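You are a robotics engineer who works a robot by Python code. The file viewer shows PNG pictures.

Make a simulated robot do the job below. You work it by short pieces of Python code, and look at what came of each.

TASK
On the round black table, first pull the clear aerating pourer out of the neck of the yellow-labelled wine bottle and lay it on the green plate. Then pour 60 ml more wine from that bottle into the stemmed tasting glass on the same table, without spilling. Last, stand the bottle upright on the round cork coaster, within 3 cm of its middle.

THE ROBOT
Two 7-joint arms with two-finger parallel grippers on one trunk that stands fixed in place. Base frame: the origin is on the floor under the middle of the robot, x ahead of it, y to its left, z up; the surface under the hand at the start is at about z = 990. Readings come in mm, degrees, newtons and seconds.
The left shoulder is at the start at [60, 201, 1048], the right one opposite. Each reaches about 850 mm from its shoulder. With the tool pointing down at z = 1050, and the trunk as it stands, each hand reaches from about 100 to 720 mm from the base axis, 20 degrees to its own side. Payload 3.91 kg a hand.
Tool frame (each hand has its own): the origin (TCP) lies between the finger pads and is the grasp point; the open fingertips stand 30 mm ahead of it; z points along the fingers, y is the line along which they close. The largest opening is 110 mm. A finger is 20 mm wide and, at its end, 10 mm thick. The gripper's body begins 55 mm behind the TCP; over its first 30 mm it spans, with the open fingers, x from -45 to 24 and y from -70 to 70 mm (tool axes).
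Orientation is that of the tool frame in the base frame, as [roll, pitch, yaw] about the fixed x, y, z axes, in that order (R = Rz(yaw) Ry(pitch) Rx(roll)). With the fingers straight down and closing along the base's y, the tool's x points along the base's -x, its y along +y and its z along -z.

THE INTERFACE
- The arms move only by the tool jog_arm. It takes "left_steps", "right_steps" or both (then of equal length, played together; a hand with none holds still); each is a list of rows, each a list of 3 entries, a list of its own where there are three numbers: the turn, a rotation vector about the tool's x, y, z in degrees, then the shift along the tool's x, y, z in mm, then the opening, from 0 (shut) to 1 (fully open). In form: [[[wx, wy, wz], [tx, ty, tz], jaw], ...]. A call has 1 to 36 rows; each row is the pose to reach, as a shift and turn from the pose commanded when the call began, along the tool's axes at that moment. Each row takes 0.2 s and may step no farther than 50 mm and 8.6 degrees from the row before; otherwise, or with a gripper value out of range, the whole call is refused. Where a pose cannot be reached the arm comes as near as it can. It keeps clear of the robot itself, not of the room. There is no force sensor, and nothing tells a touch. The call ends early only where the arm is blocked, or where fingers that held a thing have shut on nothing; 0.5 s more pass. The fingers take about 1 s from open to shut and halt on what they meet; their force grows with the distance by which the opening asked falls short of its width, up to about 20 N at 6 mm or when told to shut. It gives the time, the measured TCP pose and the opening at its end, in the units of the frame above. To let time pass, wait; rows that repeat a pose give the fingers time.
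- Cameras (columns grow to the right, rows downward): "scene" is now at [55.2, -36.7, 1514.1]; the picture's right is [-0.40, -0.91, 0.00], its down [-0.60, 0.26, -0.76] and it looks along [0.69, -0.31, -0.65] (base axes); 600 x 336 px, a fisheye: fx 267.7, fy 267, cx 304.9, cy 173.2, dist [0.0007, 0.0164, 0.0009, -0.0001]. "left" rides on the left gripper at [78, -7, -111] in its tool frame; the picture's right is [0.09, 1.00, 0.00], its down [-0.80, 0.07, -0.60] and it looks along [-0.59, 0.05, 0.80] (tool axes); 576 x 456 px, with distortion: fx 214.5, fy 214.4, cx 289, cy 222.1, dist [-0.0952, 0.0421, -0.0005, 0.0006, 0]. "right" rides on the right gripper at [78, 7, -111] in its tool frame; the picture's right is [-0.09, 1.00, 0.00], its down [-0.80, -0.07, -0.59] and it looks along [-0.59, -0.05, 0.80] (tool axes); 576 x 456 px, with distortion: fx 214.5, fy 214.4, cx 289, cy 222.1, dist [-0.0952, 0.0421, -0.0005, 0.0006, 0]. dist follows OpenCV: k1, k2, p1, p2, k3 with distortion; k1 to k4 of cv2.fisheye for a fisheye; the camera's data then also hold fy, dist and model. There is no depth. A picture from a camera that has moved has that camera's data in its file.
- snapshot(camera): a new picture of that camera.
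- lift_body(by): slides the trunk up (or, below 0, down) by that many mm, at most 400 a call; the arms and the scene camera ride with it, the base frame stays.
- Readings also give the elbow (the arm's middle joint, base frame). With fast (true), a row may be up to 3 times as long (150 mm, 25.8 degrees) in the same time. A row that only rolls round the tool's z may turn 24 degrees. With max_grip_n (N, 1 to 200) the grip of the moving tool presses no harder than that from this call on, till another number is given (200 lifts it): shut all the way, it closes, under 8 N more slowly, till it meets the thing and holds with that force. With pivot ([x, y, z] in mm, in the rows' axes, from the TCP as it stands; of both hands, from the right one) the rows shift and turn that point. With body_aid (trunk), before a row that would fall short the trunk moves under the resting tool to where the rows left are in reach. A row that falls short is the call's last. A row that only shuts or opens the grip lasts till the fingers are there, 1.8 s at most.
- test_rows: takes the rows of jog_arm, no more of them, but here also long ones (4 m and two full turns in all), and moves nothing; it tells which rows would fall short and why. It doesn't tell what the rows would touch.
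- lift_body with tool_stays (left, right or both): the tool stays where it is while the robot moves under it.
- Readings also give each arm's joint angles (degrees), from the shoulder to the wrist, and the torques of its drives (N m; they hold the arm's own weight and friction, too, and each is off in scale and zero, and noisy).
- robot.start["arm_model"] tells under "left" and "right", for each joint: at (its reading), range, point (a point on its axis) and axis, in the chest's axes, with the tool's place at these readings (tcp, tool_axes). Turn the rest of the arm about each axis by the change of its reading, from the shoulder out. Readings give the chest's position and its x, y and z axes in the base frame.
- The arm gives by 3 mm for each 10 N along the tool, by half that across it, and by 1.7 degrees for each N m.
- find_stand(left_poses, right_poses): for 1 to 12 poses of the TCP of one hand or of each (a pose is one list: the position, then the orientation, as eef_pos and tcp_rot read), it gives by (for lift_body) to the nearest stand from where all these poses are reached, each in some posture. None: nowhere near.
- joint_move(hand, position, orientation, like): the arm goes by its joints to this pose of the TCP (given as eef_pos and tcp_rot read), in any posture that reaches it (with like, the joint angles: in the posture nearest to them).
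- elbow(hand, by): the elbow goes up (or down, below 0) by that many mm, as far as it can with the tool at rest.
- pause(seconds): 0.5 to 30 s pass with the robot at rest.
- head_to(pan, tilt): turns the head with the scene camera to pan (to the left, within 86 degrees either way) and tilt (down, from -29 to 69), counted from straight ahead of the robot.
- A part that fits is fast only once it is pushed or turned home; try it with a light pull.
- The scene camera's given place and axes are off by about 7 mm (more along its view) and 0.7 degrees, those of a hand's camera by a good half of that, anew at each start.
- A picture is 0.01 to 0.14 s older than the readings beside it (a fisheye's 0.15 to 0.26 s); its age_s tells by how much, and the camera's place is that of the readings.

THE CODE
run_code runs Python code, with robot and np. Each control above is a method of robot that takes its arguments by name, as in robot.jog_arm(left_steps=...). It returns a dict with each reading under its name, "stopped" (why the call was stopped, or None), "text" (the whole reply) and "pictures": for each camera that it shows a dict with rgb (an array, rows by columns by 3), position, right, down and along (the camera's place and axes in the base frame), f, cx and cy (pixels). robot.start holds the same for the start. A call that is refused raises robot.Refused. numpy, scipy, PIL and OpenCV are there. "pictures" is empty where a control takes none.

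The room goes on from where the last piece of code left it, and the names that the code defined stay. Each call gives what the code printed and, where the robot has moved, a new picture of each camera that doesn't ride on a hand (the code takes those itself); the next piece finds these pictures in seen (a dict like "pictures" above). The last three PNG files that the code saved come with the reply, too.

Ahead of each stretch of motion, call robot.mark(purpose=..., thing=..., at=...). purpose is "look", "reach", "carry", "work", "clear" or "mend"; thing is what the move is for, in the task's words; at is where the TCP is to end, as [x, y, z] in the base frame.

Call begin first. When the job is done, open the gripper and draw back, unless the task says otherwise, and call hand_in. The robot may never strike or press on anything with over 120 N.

Request:
begin()

```text
The code runs in /workdir/runs/start0.
time_s: 0.0
left_eef_pos: [419.7, 201.6, 1213.5]
left_tcp_rot: [-179.9, -0.1, 180.0]
left_width: 110.1
left_joint angles: [-18.3, 11.8, 1.6, 74.8, -19.5, 99.9, 17.6]
left_joint torques: [-3.37, -7.91, 2.22, -6.68, 0.06, 0.08, 0.02]
left_elbow: [123.4, 295.0, 1366.4]
right_eef_pos: [420.7, -201.6, 1214.7]
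right_tcp_rot: [-179.9, -0.1, -180.0]
right_width: 109.9
right_joint angles: [-7.8, 12.0, 14.9, 74.8, -21.9, 100.7, 19.9]
right_joint torques: [-3.7, -8.48, 1.59, -6.65, -0.02, 0.0, 0.12]
right_elbow: [129.4, -307.5, 1361.8]
trunk travel left (down, up): [-492.0, 98.0]
chest position: [2.0, -0.2, 1047.8]
chest axes: [[1.0, 0.0, -0.0015], [0.0, 1.0, 0.0], [0.0015, 0.0, 1.0]]
head pan, tilt: [-23.8, 40.7]
at 0 s; pictures: scene
```

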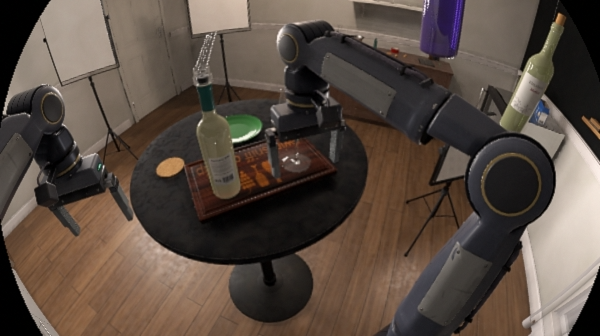

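```python
from PIL import Image
import cv2, json
print(robot.start.keys())
print(robot.start['text'])
print(json.dumps(robot.start['arm_model'],default=str))
def save(p,name,s=2):
    im=Image.fromarray(p['rgb']); im=im.resize((im.width*s,im.height*s),Image.LANCZOS); im.save(name)
P={}
for c in ['scene','left','right']:
    r=robot.snapshot(camera=c); p=r['pictures'][c]; P[c]=p
    print({k:v for k,v in p.items() if k!='rgb'})
    save(p,c+'0.png',3 if c=='scene' else 2)
```

```text
dict_keys(['stopped', 'text', 'time_s', 'left_eef_pos', 'left_tcp_rot', 'left_width', 'left_joint angles', 'left_joint torques', 'left_elbow', 'right_eef_pos', 'right_tcp_rot', 'right_width', 'right_joint angles', 'right_joint torques', 'right_elbow', 'trunk travel left (down, up)', 'chest position', 'chest axes', 'head pan, tilt', 'pictures', 'arm_model'])
time_s: 0.0
left_eef_pos: [419.7, 201.6, 1213.5]
left_tcp_rot: [-179.9, -0.1, 180.0]
left_width: 110.1
left_joint angles: [-18.3, 11.8, 1.6, 74.8, -19.5, 99.9, 17.6]
left_joint torques: [-3.37, -7.91, 2.22, -6.68, 0.06, 0.08, 0.02]
left_elbow: [123.4, 295.0, 1366.4]
right_eef_pos: [420.7, -201.6, 1214.7]
right_tcp_rot: [-179.9, -0.1, -180.0]
right_width: 109.9
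right_joint angles: [-7.8, 12.0, 14.9, 74.8, -21.9, 100.7, 19.9]
right_joint torques: [-3.7, -8.48, 1.59, -6.65, -0.02, 0.0, 0.12]
right_elbow: [129.4, -307.5, 1361.8]
trunk travel left (down, up): [-492.0, 98.0]
chest position: [2.0, -0.2, 1047.8]
chest axes: [[1.0, 0.0, -0.0015], [0.0, 1.0, 0.0], [0.0015, 0.0, 1.0]]
head pan, tilt: [-23.8, 40.7]
{"left": {"at": [-18.32, 11.77, 1.61, 74.85, -19.45, 99.87, 17.63], "range": [[-129.0, 129.0], [-84.0, 118.0], [-147.0, 147.0], [2.0, 152.0], [-164.0, 164.0], [-115.0, 115.0], [-172.0, 172.0]], "point": [[58.7, 146.3, -150.9], [58.4, 201.4, 0.3], [77.9, 229.4, 95.8], [123.4, 294.6, 318.7], [217.1, 264.7, 336.0], [416.3, 201.4, 372.7], [416.4, 201.4, 302.7]], "axis": [[-0.0014, 0.3429, 0.9394], [0.3148, 0.8918, -0.3251], [-0.1923, -0.2755, -0.9419], [0.3407, 0.8813, -0.3273], [-0.9386, 0.2985, -0.1732], [0.303, 0.953, 0.0007], [-0.002, -0.0001, 1.0]], "slides": [false, false, false, false, false, false, false], "tcp": [416.7, 201.4, 167.7], "tool_axes": [[-1.0, 0.0002, -0.002], [0.0002, 1.0, 0.0001], [0.002, 0.0001, -1.0]]}, "right": {"at": [-7.85, 12.03, 14.87, 74.84, -21.9, 100.75, 19.87], "range": [[-129.0, 129.0], [-84.0, 118.0], [-147.0, 147.0], [2.0, 152.0], [-164.0, 164.0], [-115.0, 115.0], [-172.0, 172.0]], "point": [[58.7, -146.2, -150.9], [58.4, -201.4, 0.3], [79.2, -232.7, 94.5], [127.8, -305.7, 314.3], [220.0, -272.4, 333.1], [416.0, -201.6, 373.0], [416.1, -201.6, 303.0]], "axis": [[0.0014, 0.3429, -0.9394], [-0.1371, 0.9306, 0.3395], [0.2051, -0.3086, 0.9288], [-0.3812, 0.8489, 0.3662], [0.9237, 0.3336, 0.1883], [-0.3396, 0.9406, -0.0001], [0.0018, 0.0005, -1.0]], "slides": [false, false, false, false, false, false, false], "tcp": [416.3, -201.5, 168.0], "tool_axes": [[-1.0, 0.0003, -0.0018], [0.0003, 1.0, 0.0005],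 [0.0018, 0.0005, -1.0]]}}
{'position': array([  55.2,  -36.7, 1514.1]), 'right': array([-4.038e-01, -9.149e-01,  6.000e-04]), 'down': array([-0.5983,  0.2636, -0.7567]), 'along': array([ 0.6921, -0.3059, -0.6538]), 'f': 267.7, 'cx': 304.9, 'cy': 173.2, 'fy': 267.0, 'dist': array([ 0.0007,  0.0164,  0.0009, -0.0001]), 'model': 'fisheye', 'age_s': 0.24}
{'position': array([ 341.3,  195.2, 1327.8]), 'right': array([-8.91e-02,  9.96e-01,  2.00e-04]), 'down': array([0.8021, 0.0716, 0.5929]), 'along': array([ 0.5905,  0.053 , -0.8053]), 'f': 214.5, 'cx': 289.0, 'cy': 222.1, 'fy': 214.4, 'dist': array([-0.0952,  0.0421, -0.0005,  0.0006,  0.    ]), 'model': 'radial', 'age_s': 0.027}
{'position': array([ 342.1, -194.2, 1324.2]), 'right': array([0.0893, 0.996 , 0.0011]), 'down': array([ 0.8021, -0.0725,  0.5928]), 'along': array([ 0.5905, -0.052 , -0.8054]), 'f': 214.5, 'cx': 289.0, 'cy': 222.1, 'fy': 214.4, 'dist': array([-0.0952,  0.0421, -0.0005,  0.0006,  0.    ]), 'model': 'radial', 'age_s': 0.034}
at 0 s; pictures: scene0.png, left0.png, right0.png
```

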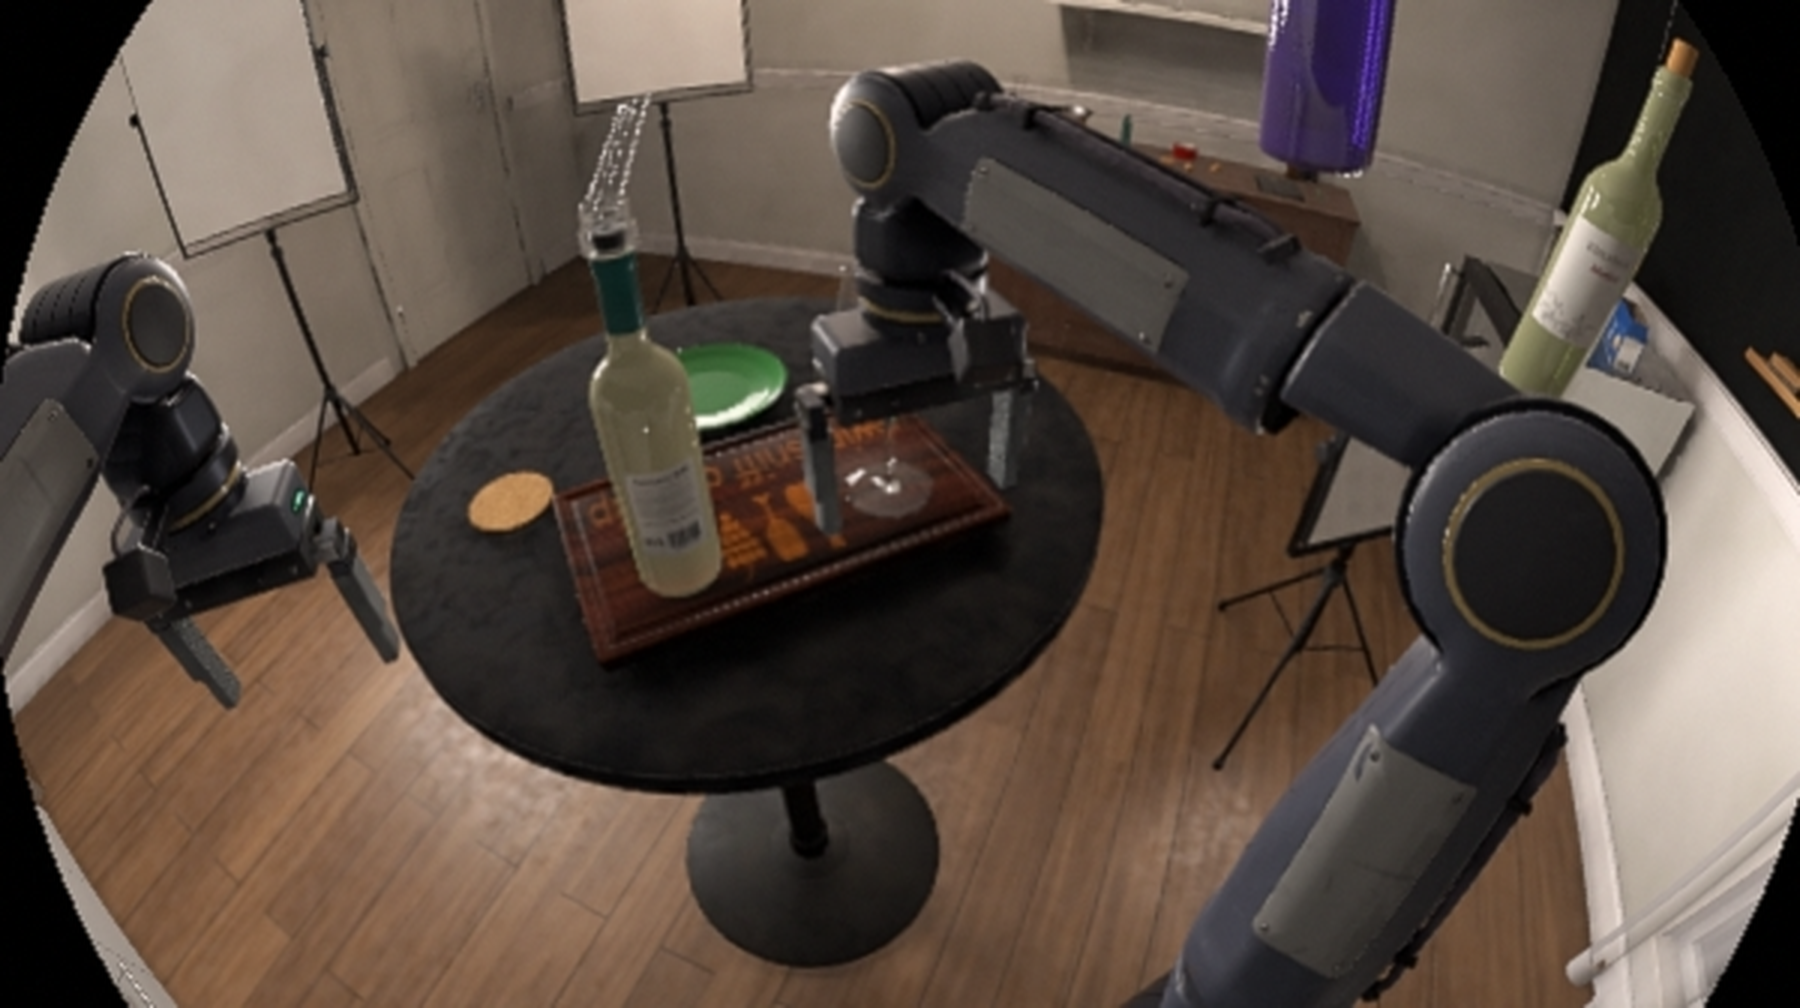

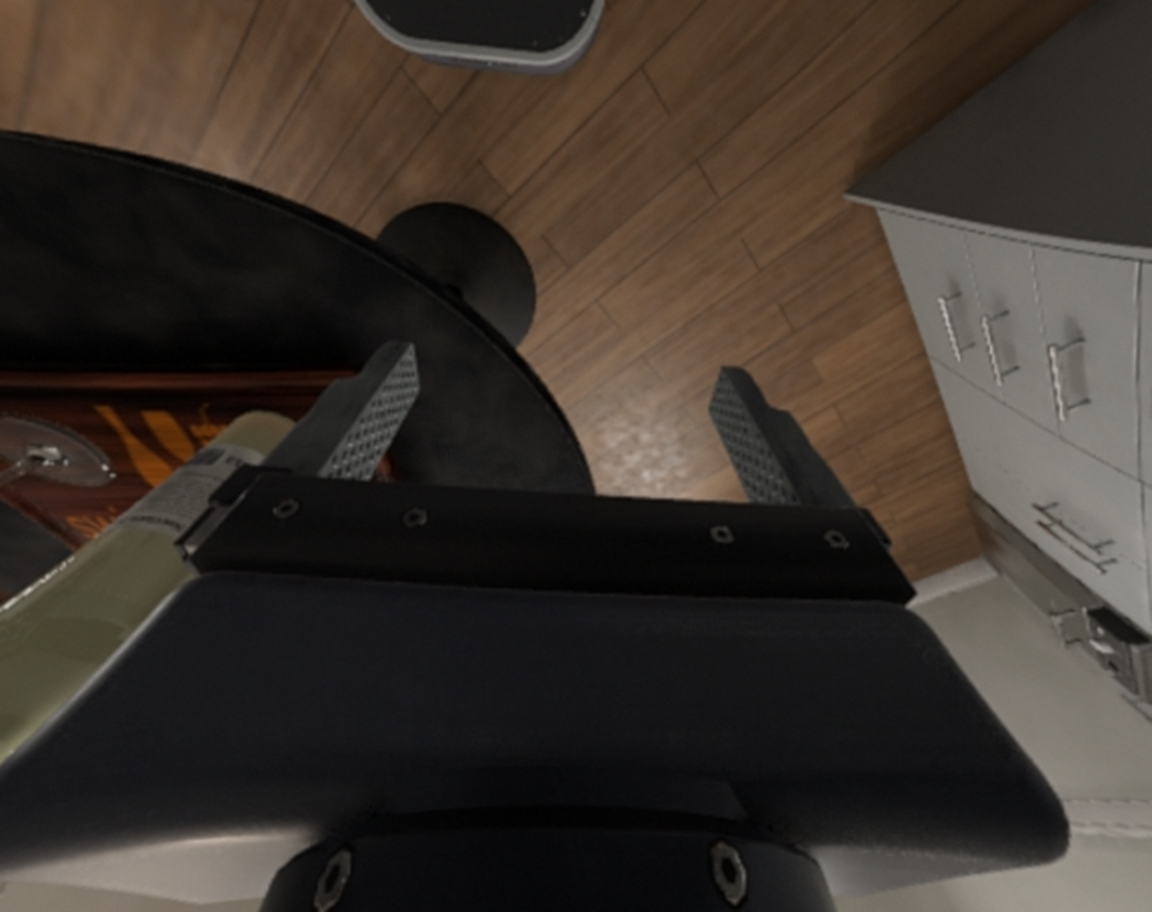

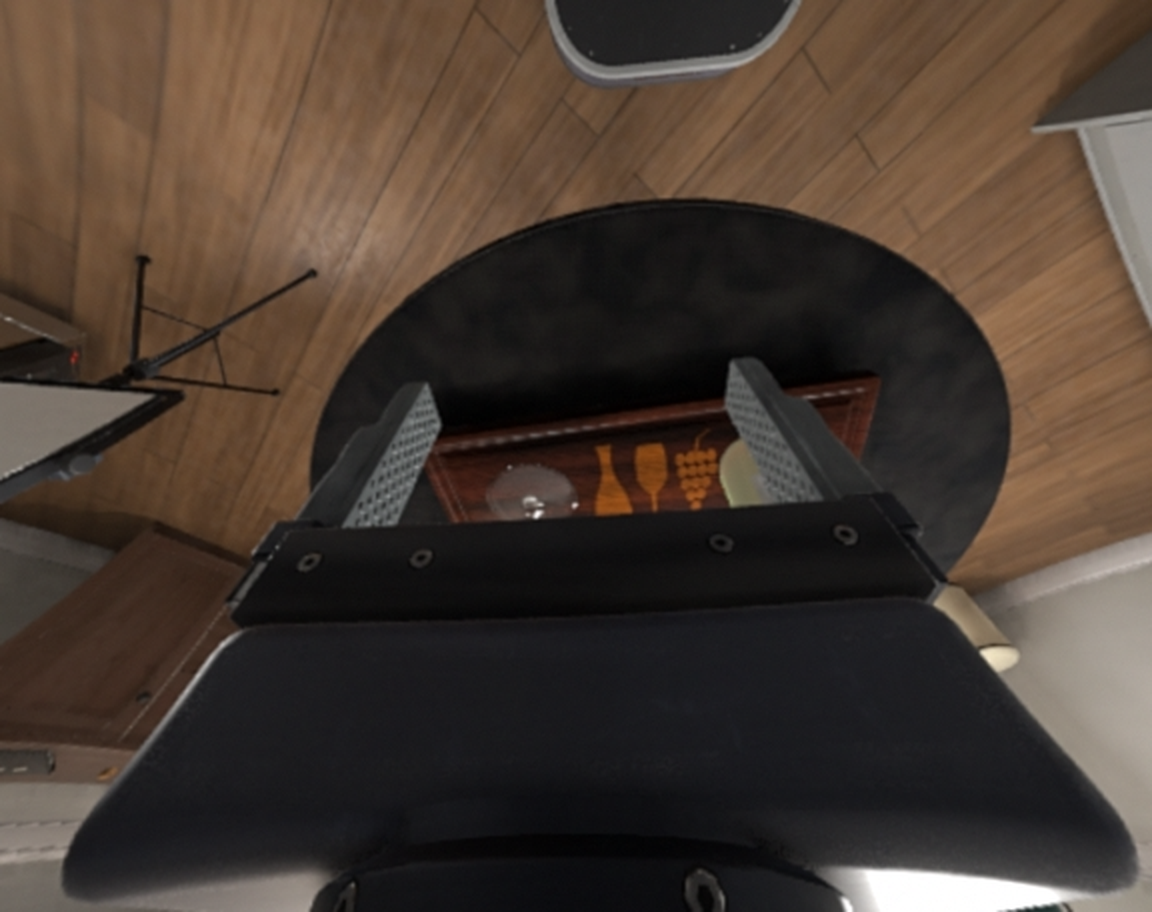

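```python
from scipy.spatial.transform import Rotation as Rot
from PIL import ImageDraw
np.set_printoptions(precision=1,suppress=True,linewidth=150)
def KM(p): return np.array([[p['f'],0,p['cx']],[0,p.get('fy',p['f']),p['cy']],[0,0,1.]])
def RM(p):
    M=np.array([p['right'],p['down'],p['along']],float)
    U,S,Vt=np.linalg.svd(M); return U@Vt
def ray(p,u,v):
    pt=np.array([[[u,v]]],float)
    if p['model']=='fisheye': n=cv2.fisheye.undistortPoints(pt,KM(p),np.array(p['dist'],float))
    else: n=cv2.undistortPointsIter(pt,KM(p),np.array(p['dist'],float),None,None,(3,100,1e-9))
    d=RM(p).T@np.array([n[0,0,0],n[0,0,1],1]); return d/np.linalg.norm(d)
def proj(p,X):
    X=np.atleast_2d(np.array(X,float)); Xc=(X-p['position'])@RM(p).T
    if p['model']=='fisheye':
        r=np.hypot(Xc[:,0],Xc[:,1]); th=np.arctan2(r,Xc[:,2]); k=p['dist']
        td=th*(1+k[0]*th**2+k[1]*th**4+k[2]*th**6+k[3]*th**8)
        return np.c_[p['cx']+p['f']*td*Xc[:,0]/r,p['cy']+p['fy']*td*Xc[:,1]/r]
    uv,_=cv2.projectPoints(Xc,np.zeros(3),np.zeros(3),KM(p),np.array(p['dist'],float)); return uv[:,0]
def onz(p,u,v,z):
    d=ray(p,u,v); return p['position']+d*(z-p['position'][2])/d[2]
def tri(*obs):
    A=np.zeros((3,3));b=np.zeros(3)
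    for p,u,v in obs:
        d=ray(p,u,v);M=np.eye(3)-np.outer(d,d);A+=M;b+=M@p['position']
    X=np.linalg.solve(A,b)
    return X,[float(np.round(np.linalg.norm(np.cross(X-p['position'],ray(p,u,v))),1)) for p,u,v in obs]
def crop(p,box,name,s=8,gamma=1,pts=None,grid=10):
    x0,y0,x1,y1=box
    a=p['rgb'][y0:y1,x0:x1]
    a=(255*(a/255.)**gamma).astype(np.uint8)
    im=Image.fromarray(a).resize(((x1-x0)*s,(y1-y0)*s),Image.BICUBIC); d=ImageDraw.Draw(im)
    for x in range((x0//grid+1)*grid,x1,grid):
        d.line([((x-x0+.5)*s,0),((x-x0+.5)*s,8)],fill='yellow'); d.text(((x-x0+.5)*s-8,9),str(x),fill='yellow')
    for y in range((y0//grid+1)*grid,y1,grid):
        d.line([(0,(y-y0+.5)*s),(8,(y-y0+.5)*s)],fill='yellow'); d.text((10,(y-y0+.5)*s-5),str(y),fill='yellow')
    if pts is not None:
        for u,v in proj(p,pts):
            X,Y=(u-x0+.5)*s,(v-y0+.5)*s
            if abs(X)<1e4 and abs(Y)<1e4: d.ellipse([X-1,Y-1,X+1,Y+1],fill='red')
    im.save(name)
S0,L0,R0=P['scene'],P['left'],P['right']
crop(S0,(170,20,260,130),'a.png',9)
crop(S0,(150,100,350,230),'b.png',7,0.7)
crop(R0,(200,170,450,280),'c.png',6,0.7)
```

```text
at 0 s; pictures: a.png, b.png, c.png
```

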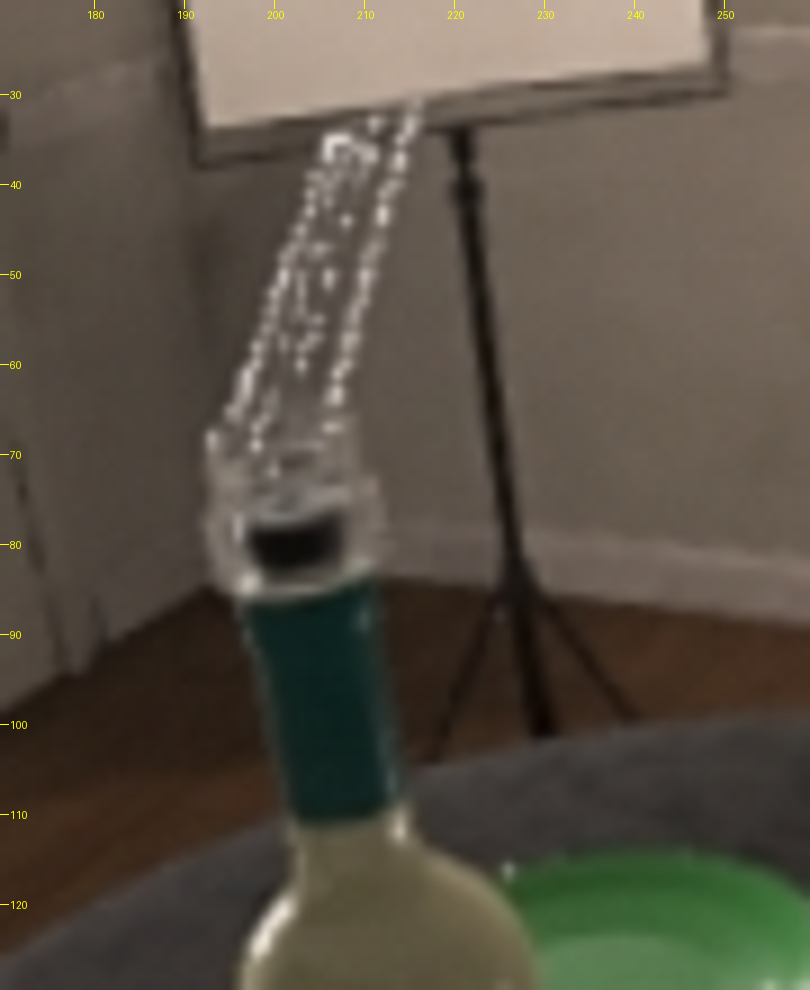

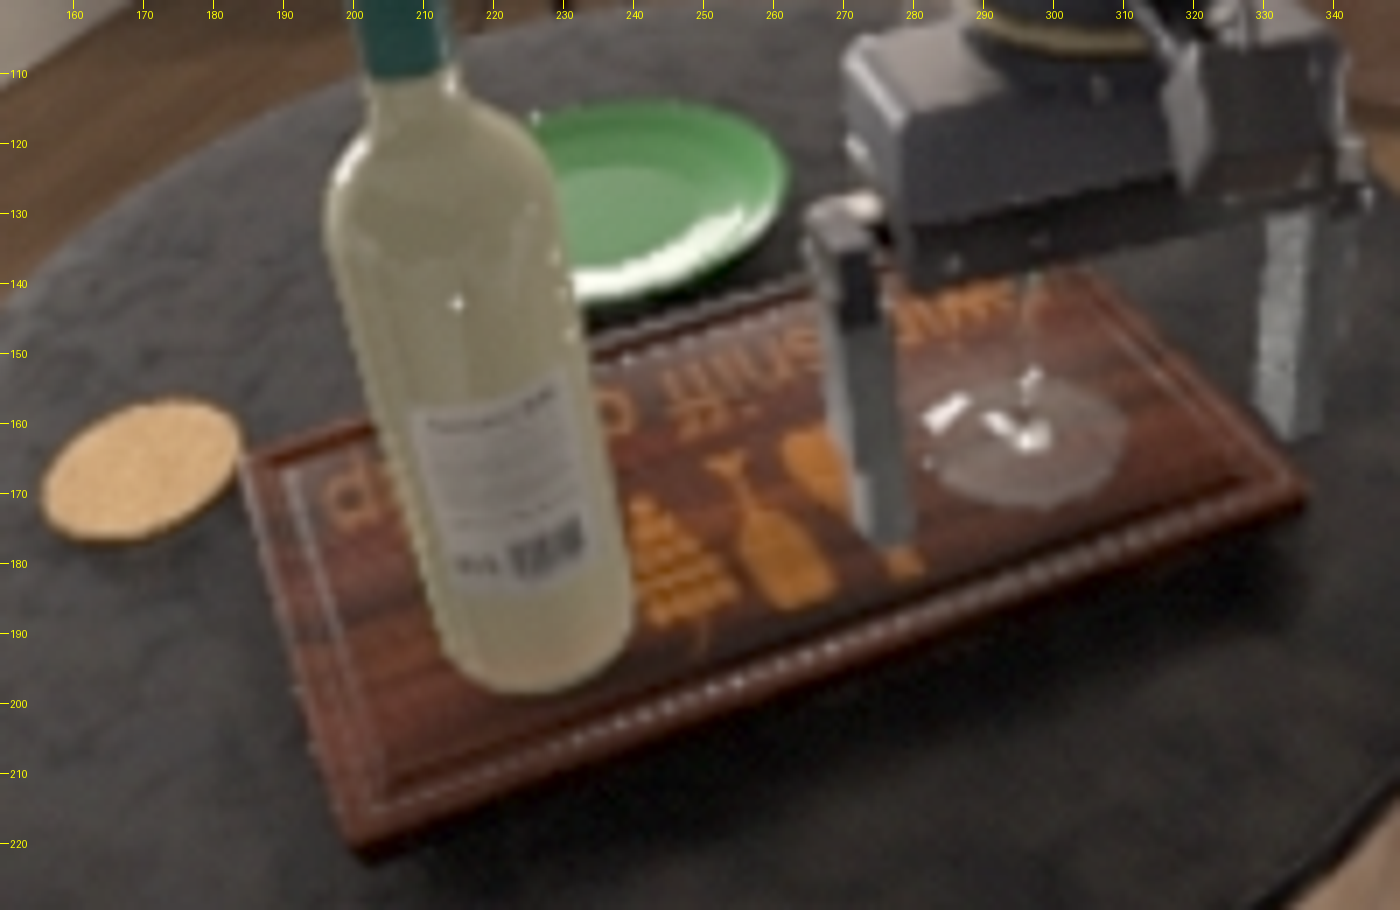

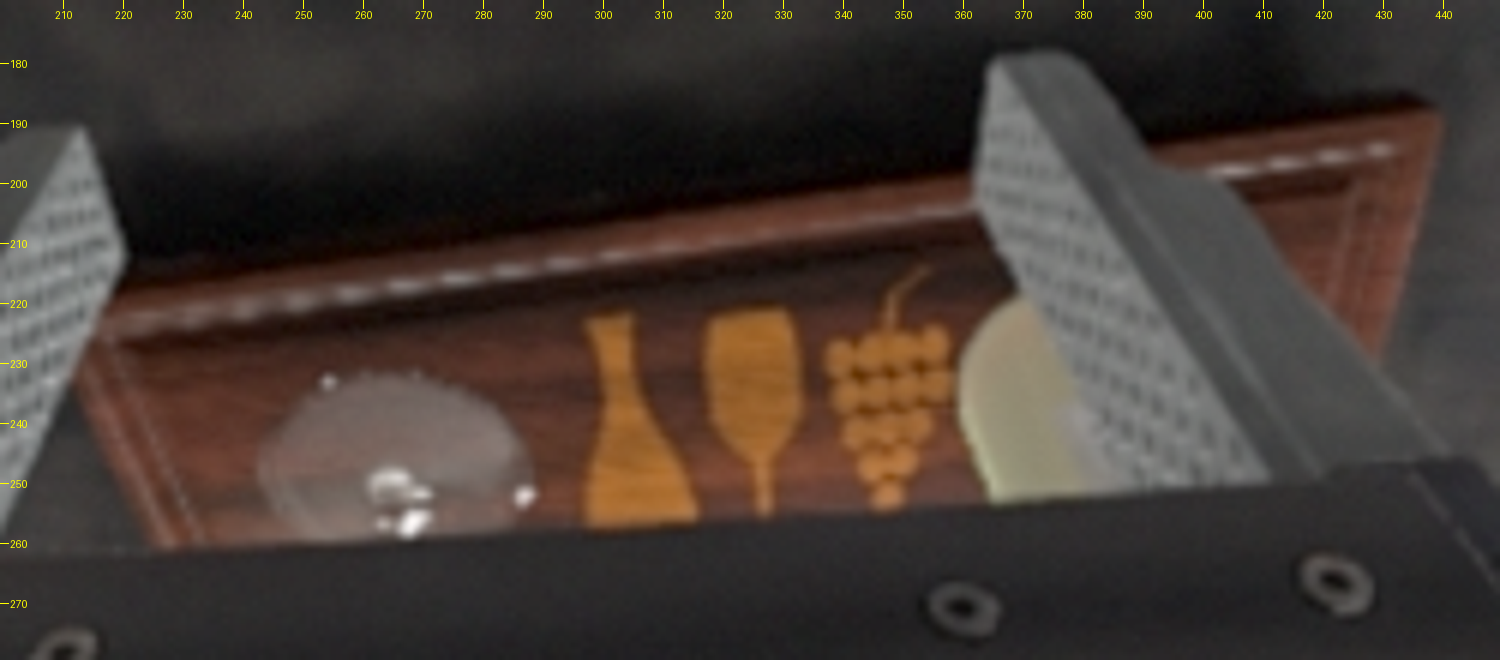

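```python
crop(L0,(0,160,220,390),'a.png',5,0.7)
print('corner',tri((S0,200.5,219.5),(R0,439.5,188.5)))
print('grape tip',tri((S0,241,171),(R0,347.5,253.5)))
print('glass foot',tri((S0,295.5,162.3),(R0,265.5,248.5)))
print('grape stem',tri((S0,248,193),(R0,354,213.5)))
print('glass pic corner',tri((S0,261,187),(R0,331,221)))
for z in [990,1000,1010]:
    print(z,'coaster',onz(S0,170,166.7,z),onz(S0,155.5,170,z),onz(S0,184,163,z),'foot',onz(S0,295.5,162.3,z),onz(R0,265.5,248.5,z))
    print(' board',[onz(S0,u,v,z) for u,v in [(200.5,219.5),(336,169.5),(304,137.5),(184,165)]])
    print(' plate',[onz(S0,u,v,z) for u,v in [(262,125),(240,113.7),(235,143)]])
# table circle
def fitc(Q):
    Q=np.array(Q)[:,:2];A=np.c_[2*Q,np.ones(len(Q))];s=np.linalg.lstsq(A,(Q**2).sum(1),rcond=None)[0]
    r=np.sqrt(s[2]+s[0]**2+s[1]**2);return s[:2],round(r,1),round(np.std(np.linalg.norm(Q-s[:2],axis=1)),2)
for z in [970,980,990,1000]:
    print(z,fitc([onz(S0,u/3,v/3,z) for u,v in [(392,570),(440,415),(560,345),(760,298),(1103,490),(1050,635),(760,778),(520,738)]]),
      fitc([onz(R0,u/2,v/2,z) for u,v in [(312,470),(380,325),(520,235),(680,203),(850,235),(980,335),(1010,440),(975,560)]]))
```

```text
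corner (array([ 521. ,   39.2, 1019.2]), [1.1, 1.1])
grape tip (array([ 658.5, -102.7, 1019. ]), [3.2, 3.2])
glass foot (array([ 621.5, -260.9, 1027.5]), [4.1, 4.1])
grape stem (array([ 558.7,  -99.1, 1022.4]), [3.4, 3.4])
glass pic corner (array([ 573.5, -138.2, 1017.7]), [2.2, 2.2])
990 coaster [824.3 121.1 990. ] [829.6 175.3 990. ] [822.7  70.  990. ] foot [ 670.  -276.1  990. ] [ 652.3 -272.   990. ]
 board [array([550. ,  44.3, 990. ]), array([ 587.5, -376. ,  990. ]), array([ 790. , -357.9,  990. ]), array([811.2,  70.7, 990. ])]
 plate [array([ 939.5, -245.4,  990. ]), array([1075. , -186.3,  990. ]), array([ 860.8, -121. ,  990. ])]
1000 coaster [ 809.7  118.1 1000. ] [ 814.8  171.2 1000. ] [ 808.1   68.  1000. ] foot [ 658.3 -271.5 1000. ] [ 643.  -269.7 1000. ]
 board [array([ 540.5,   42.7, 1000. ]), array([ 577.4, -369.5, 1000. ]), array([ 776. , -351.7, 1000. ]), array([ 796.8,   68.6, 1000. ])]
 plate [array([ 922.6, -241.4, 1000. ]), array([1055.5, -183.5, 1000. ]), array([ 845.4, -119.4, 1000. ])]
1010 coaster [ 795.   115.1 1010. ] [ 800.1  167.2 1010. ] [ 793.4   65.9 1010. ] foot [ 646.6 -267.  1010. ] [ 633.8 -267.3 1010. ]
 board [array([ 531.1,   41.2, 1010. ]), array([ 567.2, -363. , 1010. ]), array([ 762. , -345.6, 1010. ]), array([ 782.4,   66.6, 1010. ])]
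 plate [array([ 905.7, -237.4, 1010. ]), array([1036. , -180.6, 1010. ]), array([ 830.1, -117.8, 1010. ])]
970 (array([ 835.3, -137.5]), np.float64(438.0), np.float64(14.35)) (array([ 831.4, -140.1]), np.float64(440.0), np.float64(5.34))
980 (array([ 821. , -135.6]), np.float64(430.0), np.float64(14.09)) (array([ 817.6, -141.6]), np.float64(427.6), np.float64(5.19))
990 (array([ 806.7, -133.8]), np.float64(421.9), np.float64(13.82)) (array([ 803.8, -143.2]), np.float64(415.1), np.float64(5.04))
1000 (array([ 792.3, -131.9]), np.float64(413.9), np.float64(13.56)) (array([ 790. , -144.7]), np.float64(402.7), np.float64(4.89))
at 0 s; pictures: a.png
```

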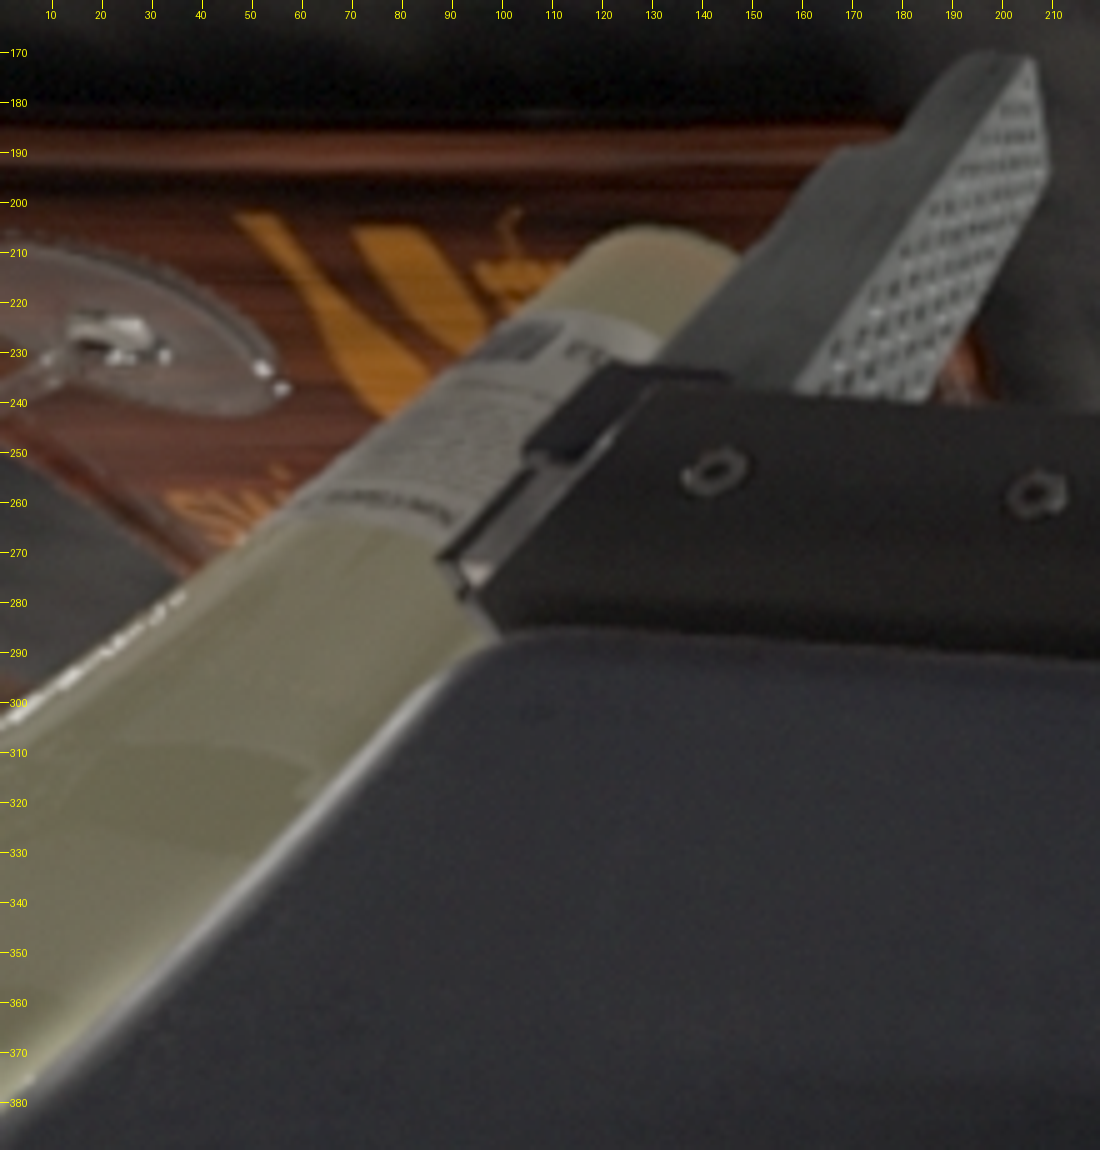

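```python
print('grape stem',tri((L0,103.5,201),(R0,354,213.5)),tri((S0,248,193),(L0,103.5,201),(R0,354,213.5)))
print('glass pic c1',tri((L0,83,205),(R0,331,221)),tri((S0,261,187),(L0,83,205),(R0,331,221)))
print('glass pic c2',tri((L0,70,205),(R0,318,222)),tri((S0,269,184.5),(L0,70,205),(R0,318,222)))
print('carafe',tri((L0,46,202),(R0,296.5,222.5)),tri((L0,55,202.5),(R0,305.3,221.8)))
for z in [1010,1015,1020]:
    print(z,'bottle',fitc([onz(S0,u,v,z) for u,v in [(212.5,191),(215,195.5),(220,198),(226,198.7),(232,197),(237,193.5),(240,188)]]),
     fitc([onz(R0,u,v,z) for u,v in [(369,219),(364,223),(360.5,229),(359.3,236)]]+[onz(L0,u,v,z) for u,v in [(117,210),(123,206),(131,204.5),(140,206),(147,210)]]))
```

```text
grape stem (array([ 547.4, -103.7, 1029. ]), [2.6, 2.6]) (array([ 547.5, -100.5, 1032.2]), [5.7, 4.5, 3.9])
glass pic c1 (array([ 558. , -142.1, 1030.7]), [2.8, 2.8]) (array([ 557.6, -138.7, 1032.8]), [5.0, 3.9, 4.2])
glass pic c2 (array([ 559.1, -164.1, 1030.6]), [2.0, 2.0]) (array([ 558.6, -160.8, 1032.8]), [4.6, 3.0, 3.7])
carafe (array([ 556.8, -200.5, 1030.4]), [2.1, 2.1]) (array([ 555.9, -185.6, 1031.3]), [2.2, 2.2])
1010 bottle (array([617.3, -46.7]), np.float64(39.5), np.float64(0.58)) (array([585.4, -73.4]), np.float64(25.1), np.float64(10.17))
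1015 bottle (array([611.8, -46.6]), np.float64(39.1), np.float64(0.57)) (array([583.7, -67.7]), np.float64(26.3), np.float64(8.7))
1020 bottle (array([606.2, -46.5]), np.float64(38.7), np.float64(0.57)) (array([583.3, -62. ]), np.float64(29.0), np.float64(6.42))
at 0 s; pictures: none, as the robot has not moved
```

```python
crop(S0,(340,0,600,190),'a.png',6,0.7)
for uv in [(440,55),(512,128),(560,15),(563,135)]:
    d=ray(S0,*uv); print(uv,d*100,np.degrees(np.arctan2(d[1],d[0])),np.degrees(np.arcsin(d[2])))
for z in [980,990,1000,1010]:
    print(z,fitc([onz(R0,u/2,v/2,z) for u,v in [(312,470),(380,325),(520,235),(680,203),(850,235),(980,335),(1010,440),(975,560)]]+[onz(L0,u/2,v/2,z) for u,v in [(0,135),(200,172),(400,268),(530,375),(592,485)]]))
```

```text
(440, 55) [ 59.9 -77.4 -20.3] -52.25404489961941 -11.725145849711275
(512, 128) [ 30.  -88.9 -34.7] -71.33594599144296 -20.296285266479597
(560, 15) [ 29.4 -95.4   5.5] -72.89791674624848 3.1765536883249847
(563, 135) [ 14.2 -94.8 -28.3] -81.50863385384767 -16.465501150404602
980 (array([ 807.3, -142. ]), np.float64(421.8), np.float64(6.87))
990 (array([ 793.1, -140.4]), np.float64(410.1), np.float64(6.4))
1000 (array([ 778.5, -138.5]), np.float64(398.2), np.float64(7.51))
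1010 (array([ 763.6, -136.3]), np.float64(386.1), np.float64(9.69))
at 0 s; pictures: a.png
```

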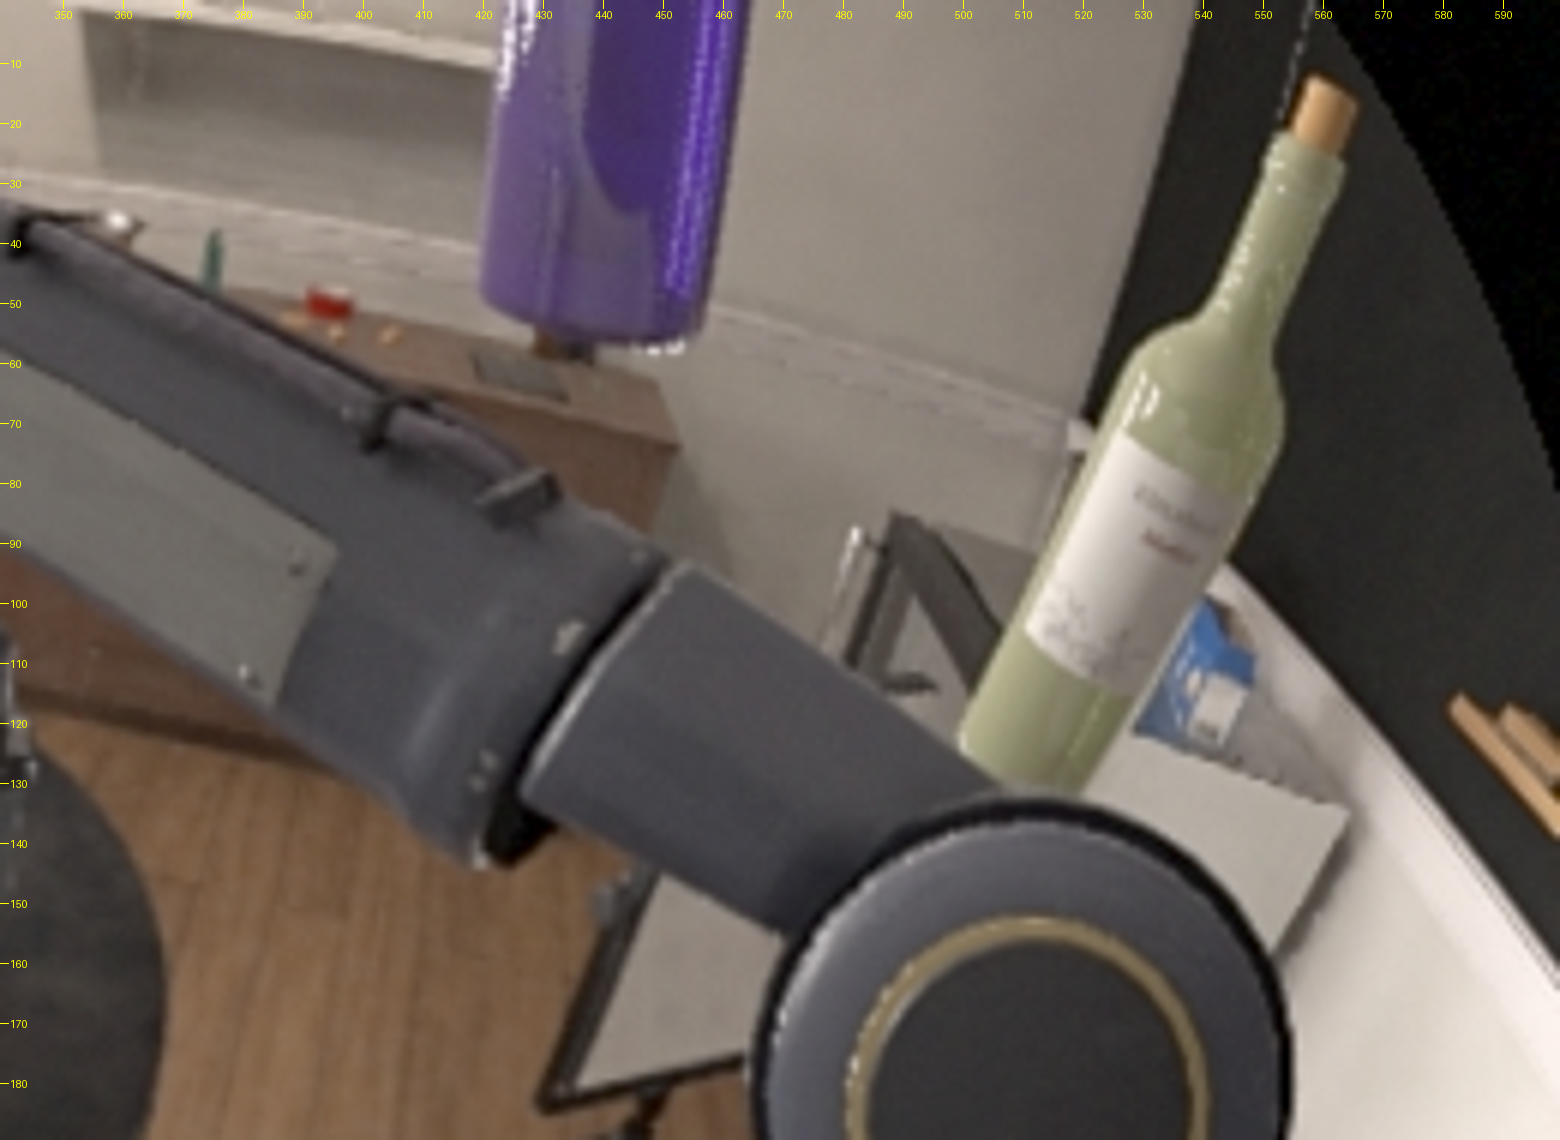

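```python
from scipy.optimize import least_squares
AM=robot.start['arm_model']
def fk(h,q,chest):
    m=AM[h]; T=np.eye(4); pts=[]
    for i in range(7):
        a=np.array(m['axis'][i]);a/=np.linalg.norm(a);p=np.array(m['point'][i])
        pts.append((T@np.r_[p,1])[:3]+chest)
        R=Rot.from_rotvec(a*np.radians(q[i]-m['at'][i])).as_matrix()
        Ti=np.eye(4);Ti[:3,:3]=R;Ti[:3,3]=p-R@p;T=T@Ti
    return (T@np.r_[m['tcp'],1])[:3]+chest, T[:3,:3]@np.array(m['tool_axes']).T, np.array(pts)
def ik(h,pos,R,q0,chest,w=0.02):
    rg=np.array(AM[h]['range']);q0=np.clip(np.array(q0,float),rg[:,0]+.01,rg[:,1]-.01)
    def f(q):
        p,Rq,_=fk(h,q,chest)
        return np.r_[p-pos,np.degrees(Rot.from_matrix(Rq@R.T).as_rotvec())*4,w*(q-q0)]
    s=least_squares(f,q0,bounds=(rg[:,0],rg[:,1]))
    return s.x,np.linalg.norm(s.fun[:3]),np.linalg.norm(s.fun[3:6])/4
def ori(az,down,roll=0):
    # fingers toward azimuth az, pitched down; roll 0: camera (tool x) underneath
    R0_=np.array([[0,0,1],[0,1,0],[-1,0,0.]])
    return Rot.from_euler('z',az,degrees=True).as_matrix()@Rot.from_euler('y',down,degrees=True).as_matrix()@R0_@Rot.from_euler('z',roll,degrees=True).as_matrix()
def rpy(R): return Rot.from_matrix(R).as_euler('xyz',degrees=True)
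def Rm(e): return Rot.from_euler('xyz',e,degrees=True).as_matrix()
import warnings; warnings.filterwarnings('ignore')
print(ori(0,90))
def onplane(p,u,v,X0,n):
    d=ray(p,u,v);n=np.array(n,float);return p['position']+d*((np.array(X0)-p['position'])@n)/(d@n)
for nm,uv in [('base',(226,188)),('shoulder',(213,131)),('foil bottom',(207.5,108)),('top',(203,82)),('bulb',(202,77)),('bulbtop',(201,67)),('tip',(211,33)),('tip2',(216,30))]:
    print(nm,onplane(S0,*uv,[600,0,0],[1,0,0]))
def pose(p,R): return [float(x) for x in np.r_[p,rpy(R)]]
print(robot.find_stand(left_poses=[pose([600,-47,1150],ori(-25,5)),pose([820,120,1120],ori(-5,5))],right_poses=[pose([600,-55,1380],ori(20,55)),pose([860,-150,1040],ori(3,30))])['text'])
```

```text
[[-1.  0.  0.]
 [ 0.  1.  0.]
 [-0.  0. -1.]]
base [ 600.   -45.7 1027.5]
shoulder [ 600.   -48.3 1206.8]
foil bottom [ 600.   -47.  1266.6]
top [ 600.   -48.2 1327.8]
bulb [ 600.   -48.1 1339.1]
bulbtop [ 600.   -49.6 1360.9]
tip [ 600.   -79.3 1426.6]
tip2 [ 600.   -89.8 1430.9]
by: None
at 0 s; pictures: scene
```

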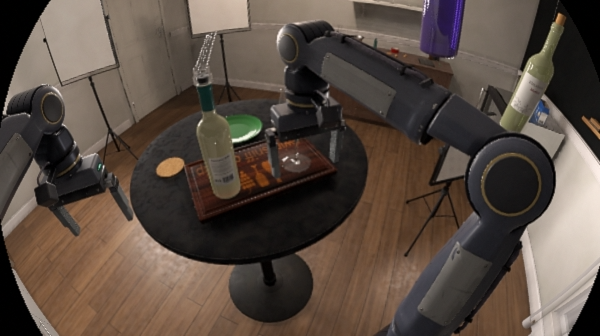

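```python
qR=robot.start['right_joint angles'];qL=robot.start['left_joint angles']
for dz in [-100,0,98]:
  ch=np.array([2,0,1047.8+dz])
  for down in [0,10,20,30,45,60]:
    xs=[]
    for x in range(760,940,5):
        q,e,eo=ik('right',np.array([x,-160,1040]),ori(3,down),[0,60,0,30,0,10,0],ch)
        if e<1 and eo<.3: xs.append((x,q))
    print(dz,down,xs[-1] if xs else None)
for hand,ps in [('left',[pose([600,-47,1150],ori(-25,5))]),('left',[pose([820,120,1120],ori(-5,5))]),('right',[pose([600,-55,1380],ori(20,55))]),('right',[pose([860,-150,1040],ori(3,30))]),('right',[pose([900,-150,1040],ori(3,15))])]:
    print(hand,ps,robot.find_stand(**{hand+'_poses':ps})['text'])
```

```text
-100 0 (905, array([ -6.9,  78.4, -17. ,  10.8,  -4.8,   2.6,   1.4]))
-100 10 (895, array([ -7.9,  74.7, -13.1,  12.1,  -9.7,  15.2,   2.3]))
-100 20 (880, array([ -8.4,  73.8, -11.1,   7.8, -10.4,  30.5,   1. ]))
-100 30 (855, array([ -9.8,  70.4, -11.1,   9.2, -10.8,  42.8,   1.2]))
-100 45 (810, array([-10.7,  70.2, -10.7,   2. , -10.8,  65.3,   0.4]))
-100 60 None
0 0 (915, array([ -2.4,  90.7,  -5.7,   2. , -15.1,  -1.7,   0.8]))
0 10 (910, array([ -3.9,  86.1, -11.7,   5.6,  -9.2,   9.5,   0.8]))
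0 20 (900, array([ -4.6,  85. , -10.1,   2. ,  -9.9,  24.3,  -0.1]))
0 30 (880, array([ -5.8,  81.9, -10.3,   2.8, -10.1,  36.9,   0.2]))
0 45 (840, array([ -7.2,  78.8, -10.3,   2. , -10.2,  56.1,   0.3]))
0 60 (790, array([ -8.5,  76.1, -10.4,   2. , -10.4,  74. ,   0.5]))
98 0 (905, array([  0.3,  97.1,  -8.1,   5.6, -10.5, -12.3,  -1.7]))
98 10 (905, array([ -1.7,  92.2, -15.9,  10.1,   0.3,  -1.5,  -4.5]))
98 20 (900, array([ -2.1,  90.9, -11.7,   6.7,  -9.5,  13.4,   1.1]))
98 30 (885, array([ -3.4,  87.1, -11.3,   8.9,  -9.9,  25.1,   1.3]))
98 45 (850, array([ -5. ,  82.5, -11. ,  11.3, -10.1,  42.7,   1.4]))
98 60 (805, array([ -6.1,  80.1, -10.7,  10.8, -10.1,  60.8,   1.3]))
left [[600.0, -47.0, 1150.0, -179.99999999999997, 85.0, 155.0]] by: 0.0
left [[820.0, 120.0, 1120.0, 180.0, 85.00000000000003, 175.0]] by: 0.0
right [[600.0, -55.0, 1380.0, -180.0, 35.000000000000014, -160.00000000000003]] by: None
right [[860.0, -150.0, 1040.0, 179.99999999999997, 60.00000000000001, -177.0]] by: None
right [[900.0, -150.0, 1040.0, 179.99999999999997, 74.99999999999999, -177.0]] by: None
at 0 s; pictures: scene
```

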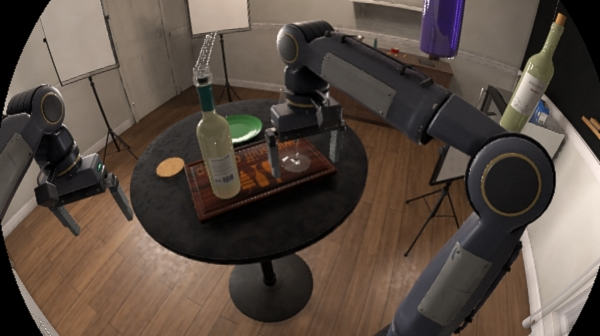

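```python
ST=robot.start
def cur(h,st=None):
    st=st or ST; return np.array(st[h+'_eef_pos'],float),Rm(st[h+'_tcp_rot'])
def row(p0,R0_,p,R,jaw):
    return [[float(x) for x in np.degrees(Rot.from_matrix(R0_.T@R).as_rotvec())],[float(x) for x in R0_.T@(np.array(p,float)-p0)],float(jaw)]
p0,Rr=cur('right')
for p,R in [([860,-150,1040],ori(3,30)),([900,-150,1040],ori(3,15)),([600,-55,1380],ori(20,55)),([840,-150,1040],ori(3,30))]:
    r=robot.test_rows(right_steps=[row(p0,Rr,p,R,1)]);print(p,r['text'])
for down in [0,15,30,45]:
    for x in range(900,700,-10):
        t=robot.find_stand(right_poses=[pose([x,-160,1040],ori(3,down))])['text']
        if 'None' not in t: print(down,x,t);break
```

```text
[860, -150, 1040] every row is in reach
[900, -150, 1040] every row is in reach
[600, -55, 1380] right hand would fall short: row 1 (row 1: joint 4 at its end (1 is at the shoulder); short by 31.0 mm and 4.0 degrees; the last pose is in reach with the trunk moved by 50.0 mm; with body_aid the robot looks for a place from which the rows are in reach)
[840, -150, 1040] every row is in reach
0 880 by: 0.0
15 870 by: 0.0
30 840 by: 0.0
45 800 by: 0.0
at 0 s; pictures: scene
```

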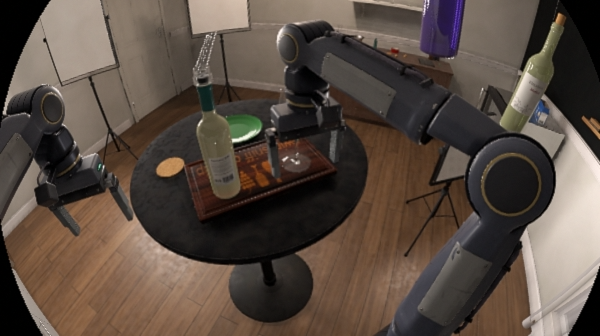

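```python
robot.mark(purpose='reach',thing='clear aerating pourer',at=[421,-202,1310])
ST=robot.lift_body(by=95);print(ST['text'])
def snap(c): return robot.snapshot(camera=c)['pictures'][c]
S1,L1,R1=snap('scene'),snap('left'),snap('right')
save(S1,'a.png',3);save(L1,'b.png',2);save(R1,'c.png',2)
```

```text
time_s: 1.7
left_eef_pos: [421.1, 201.8, 1307.4]
left_tcp_rot: [-179.9, -0.1, 180.0]
left_width: 110.1
left_joint angles: [-18.5, 11.8, 1.4, 74.9, -19.4, 99.8, 17.7]
left_joint torques: [-3.73, -7.92, 2.63, -6.82, 0.06, 0.15, 0.01]
left_elbow: [124.9, 293.8, 1461.5]
right_eef_pos: [420.0, -201.0, 1308.7]
right_tcp_rot: [-179.9, -0.1, -180.0]
right_width: 109.9
right_joint angles: [-7.5, 12.1, 15.2, 74.8, -22.0, 100.7, 19.9]
right_joint torques: [-4.7, -8.78, 1.83, -6.72, 0.01, 0.1, 0.12]
right_elbow: [127.4, -308.2, 1455.4]
trunk travel left (down, up): [-587.0, 3.0]
chest position: [1.8, 0.2, 1142.4]
chest axes: [[1.0, 0.0, -0.0016], [0.0, 1.0, 0.0001], [0.0016, -0.0001, 1.0]]
head pan, tilt: [-23.8, 40.7]
at 2 s; pictures: scene, a.png, b.png, c.png
```

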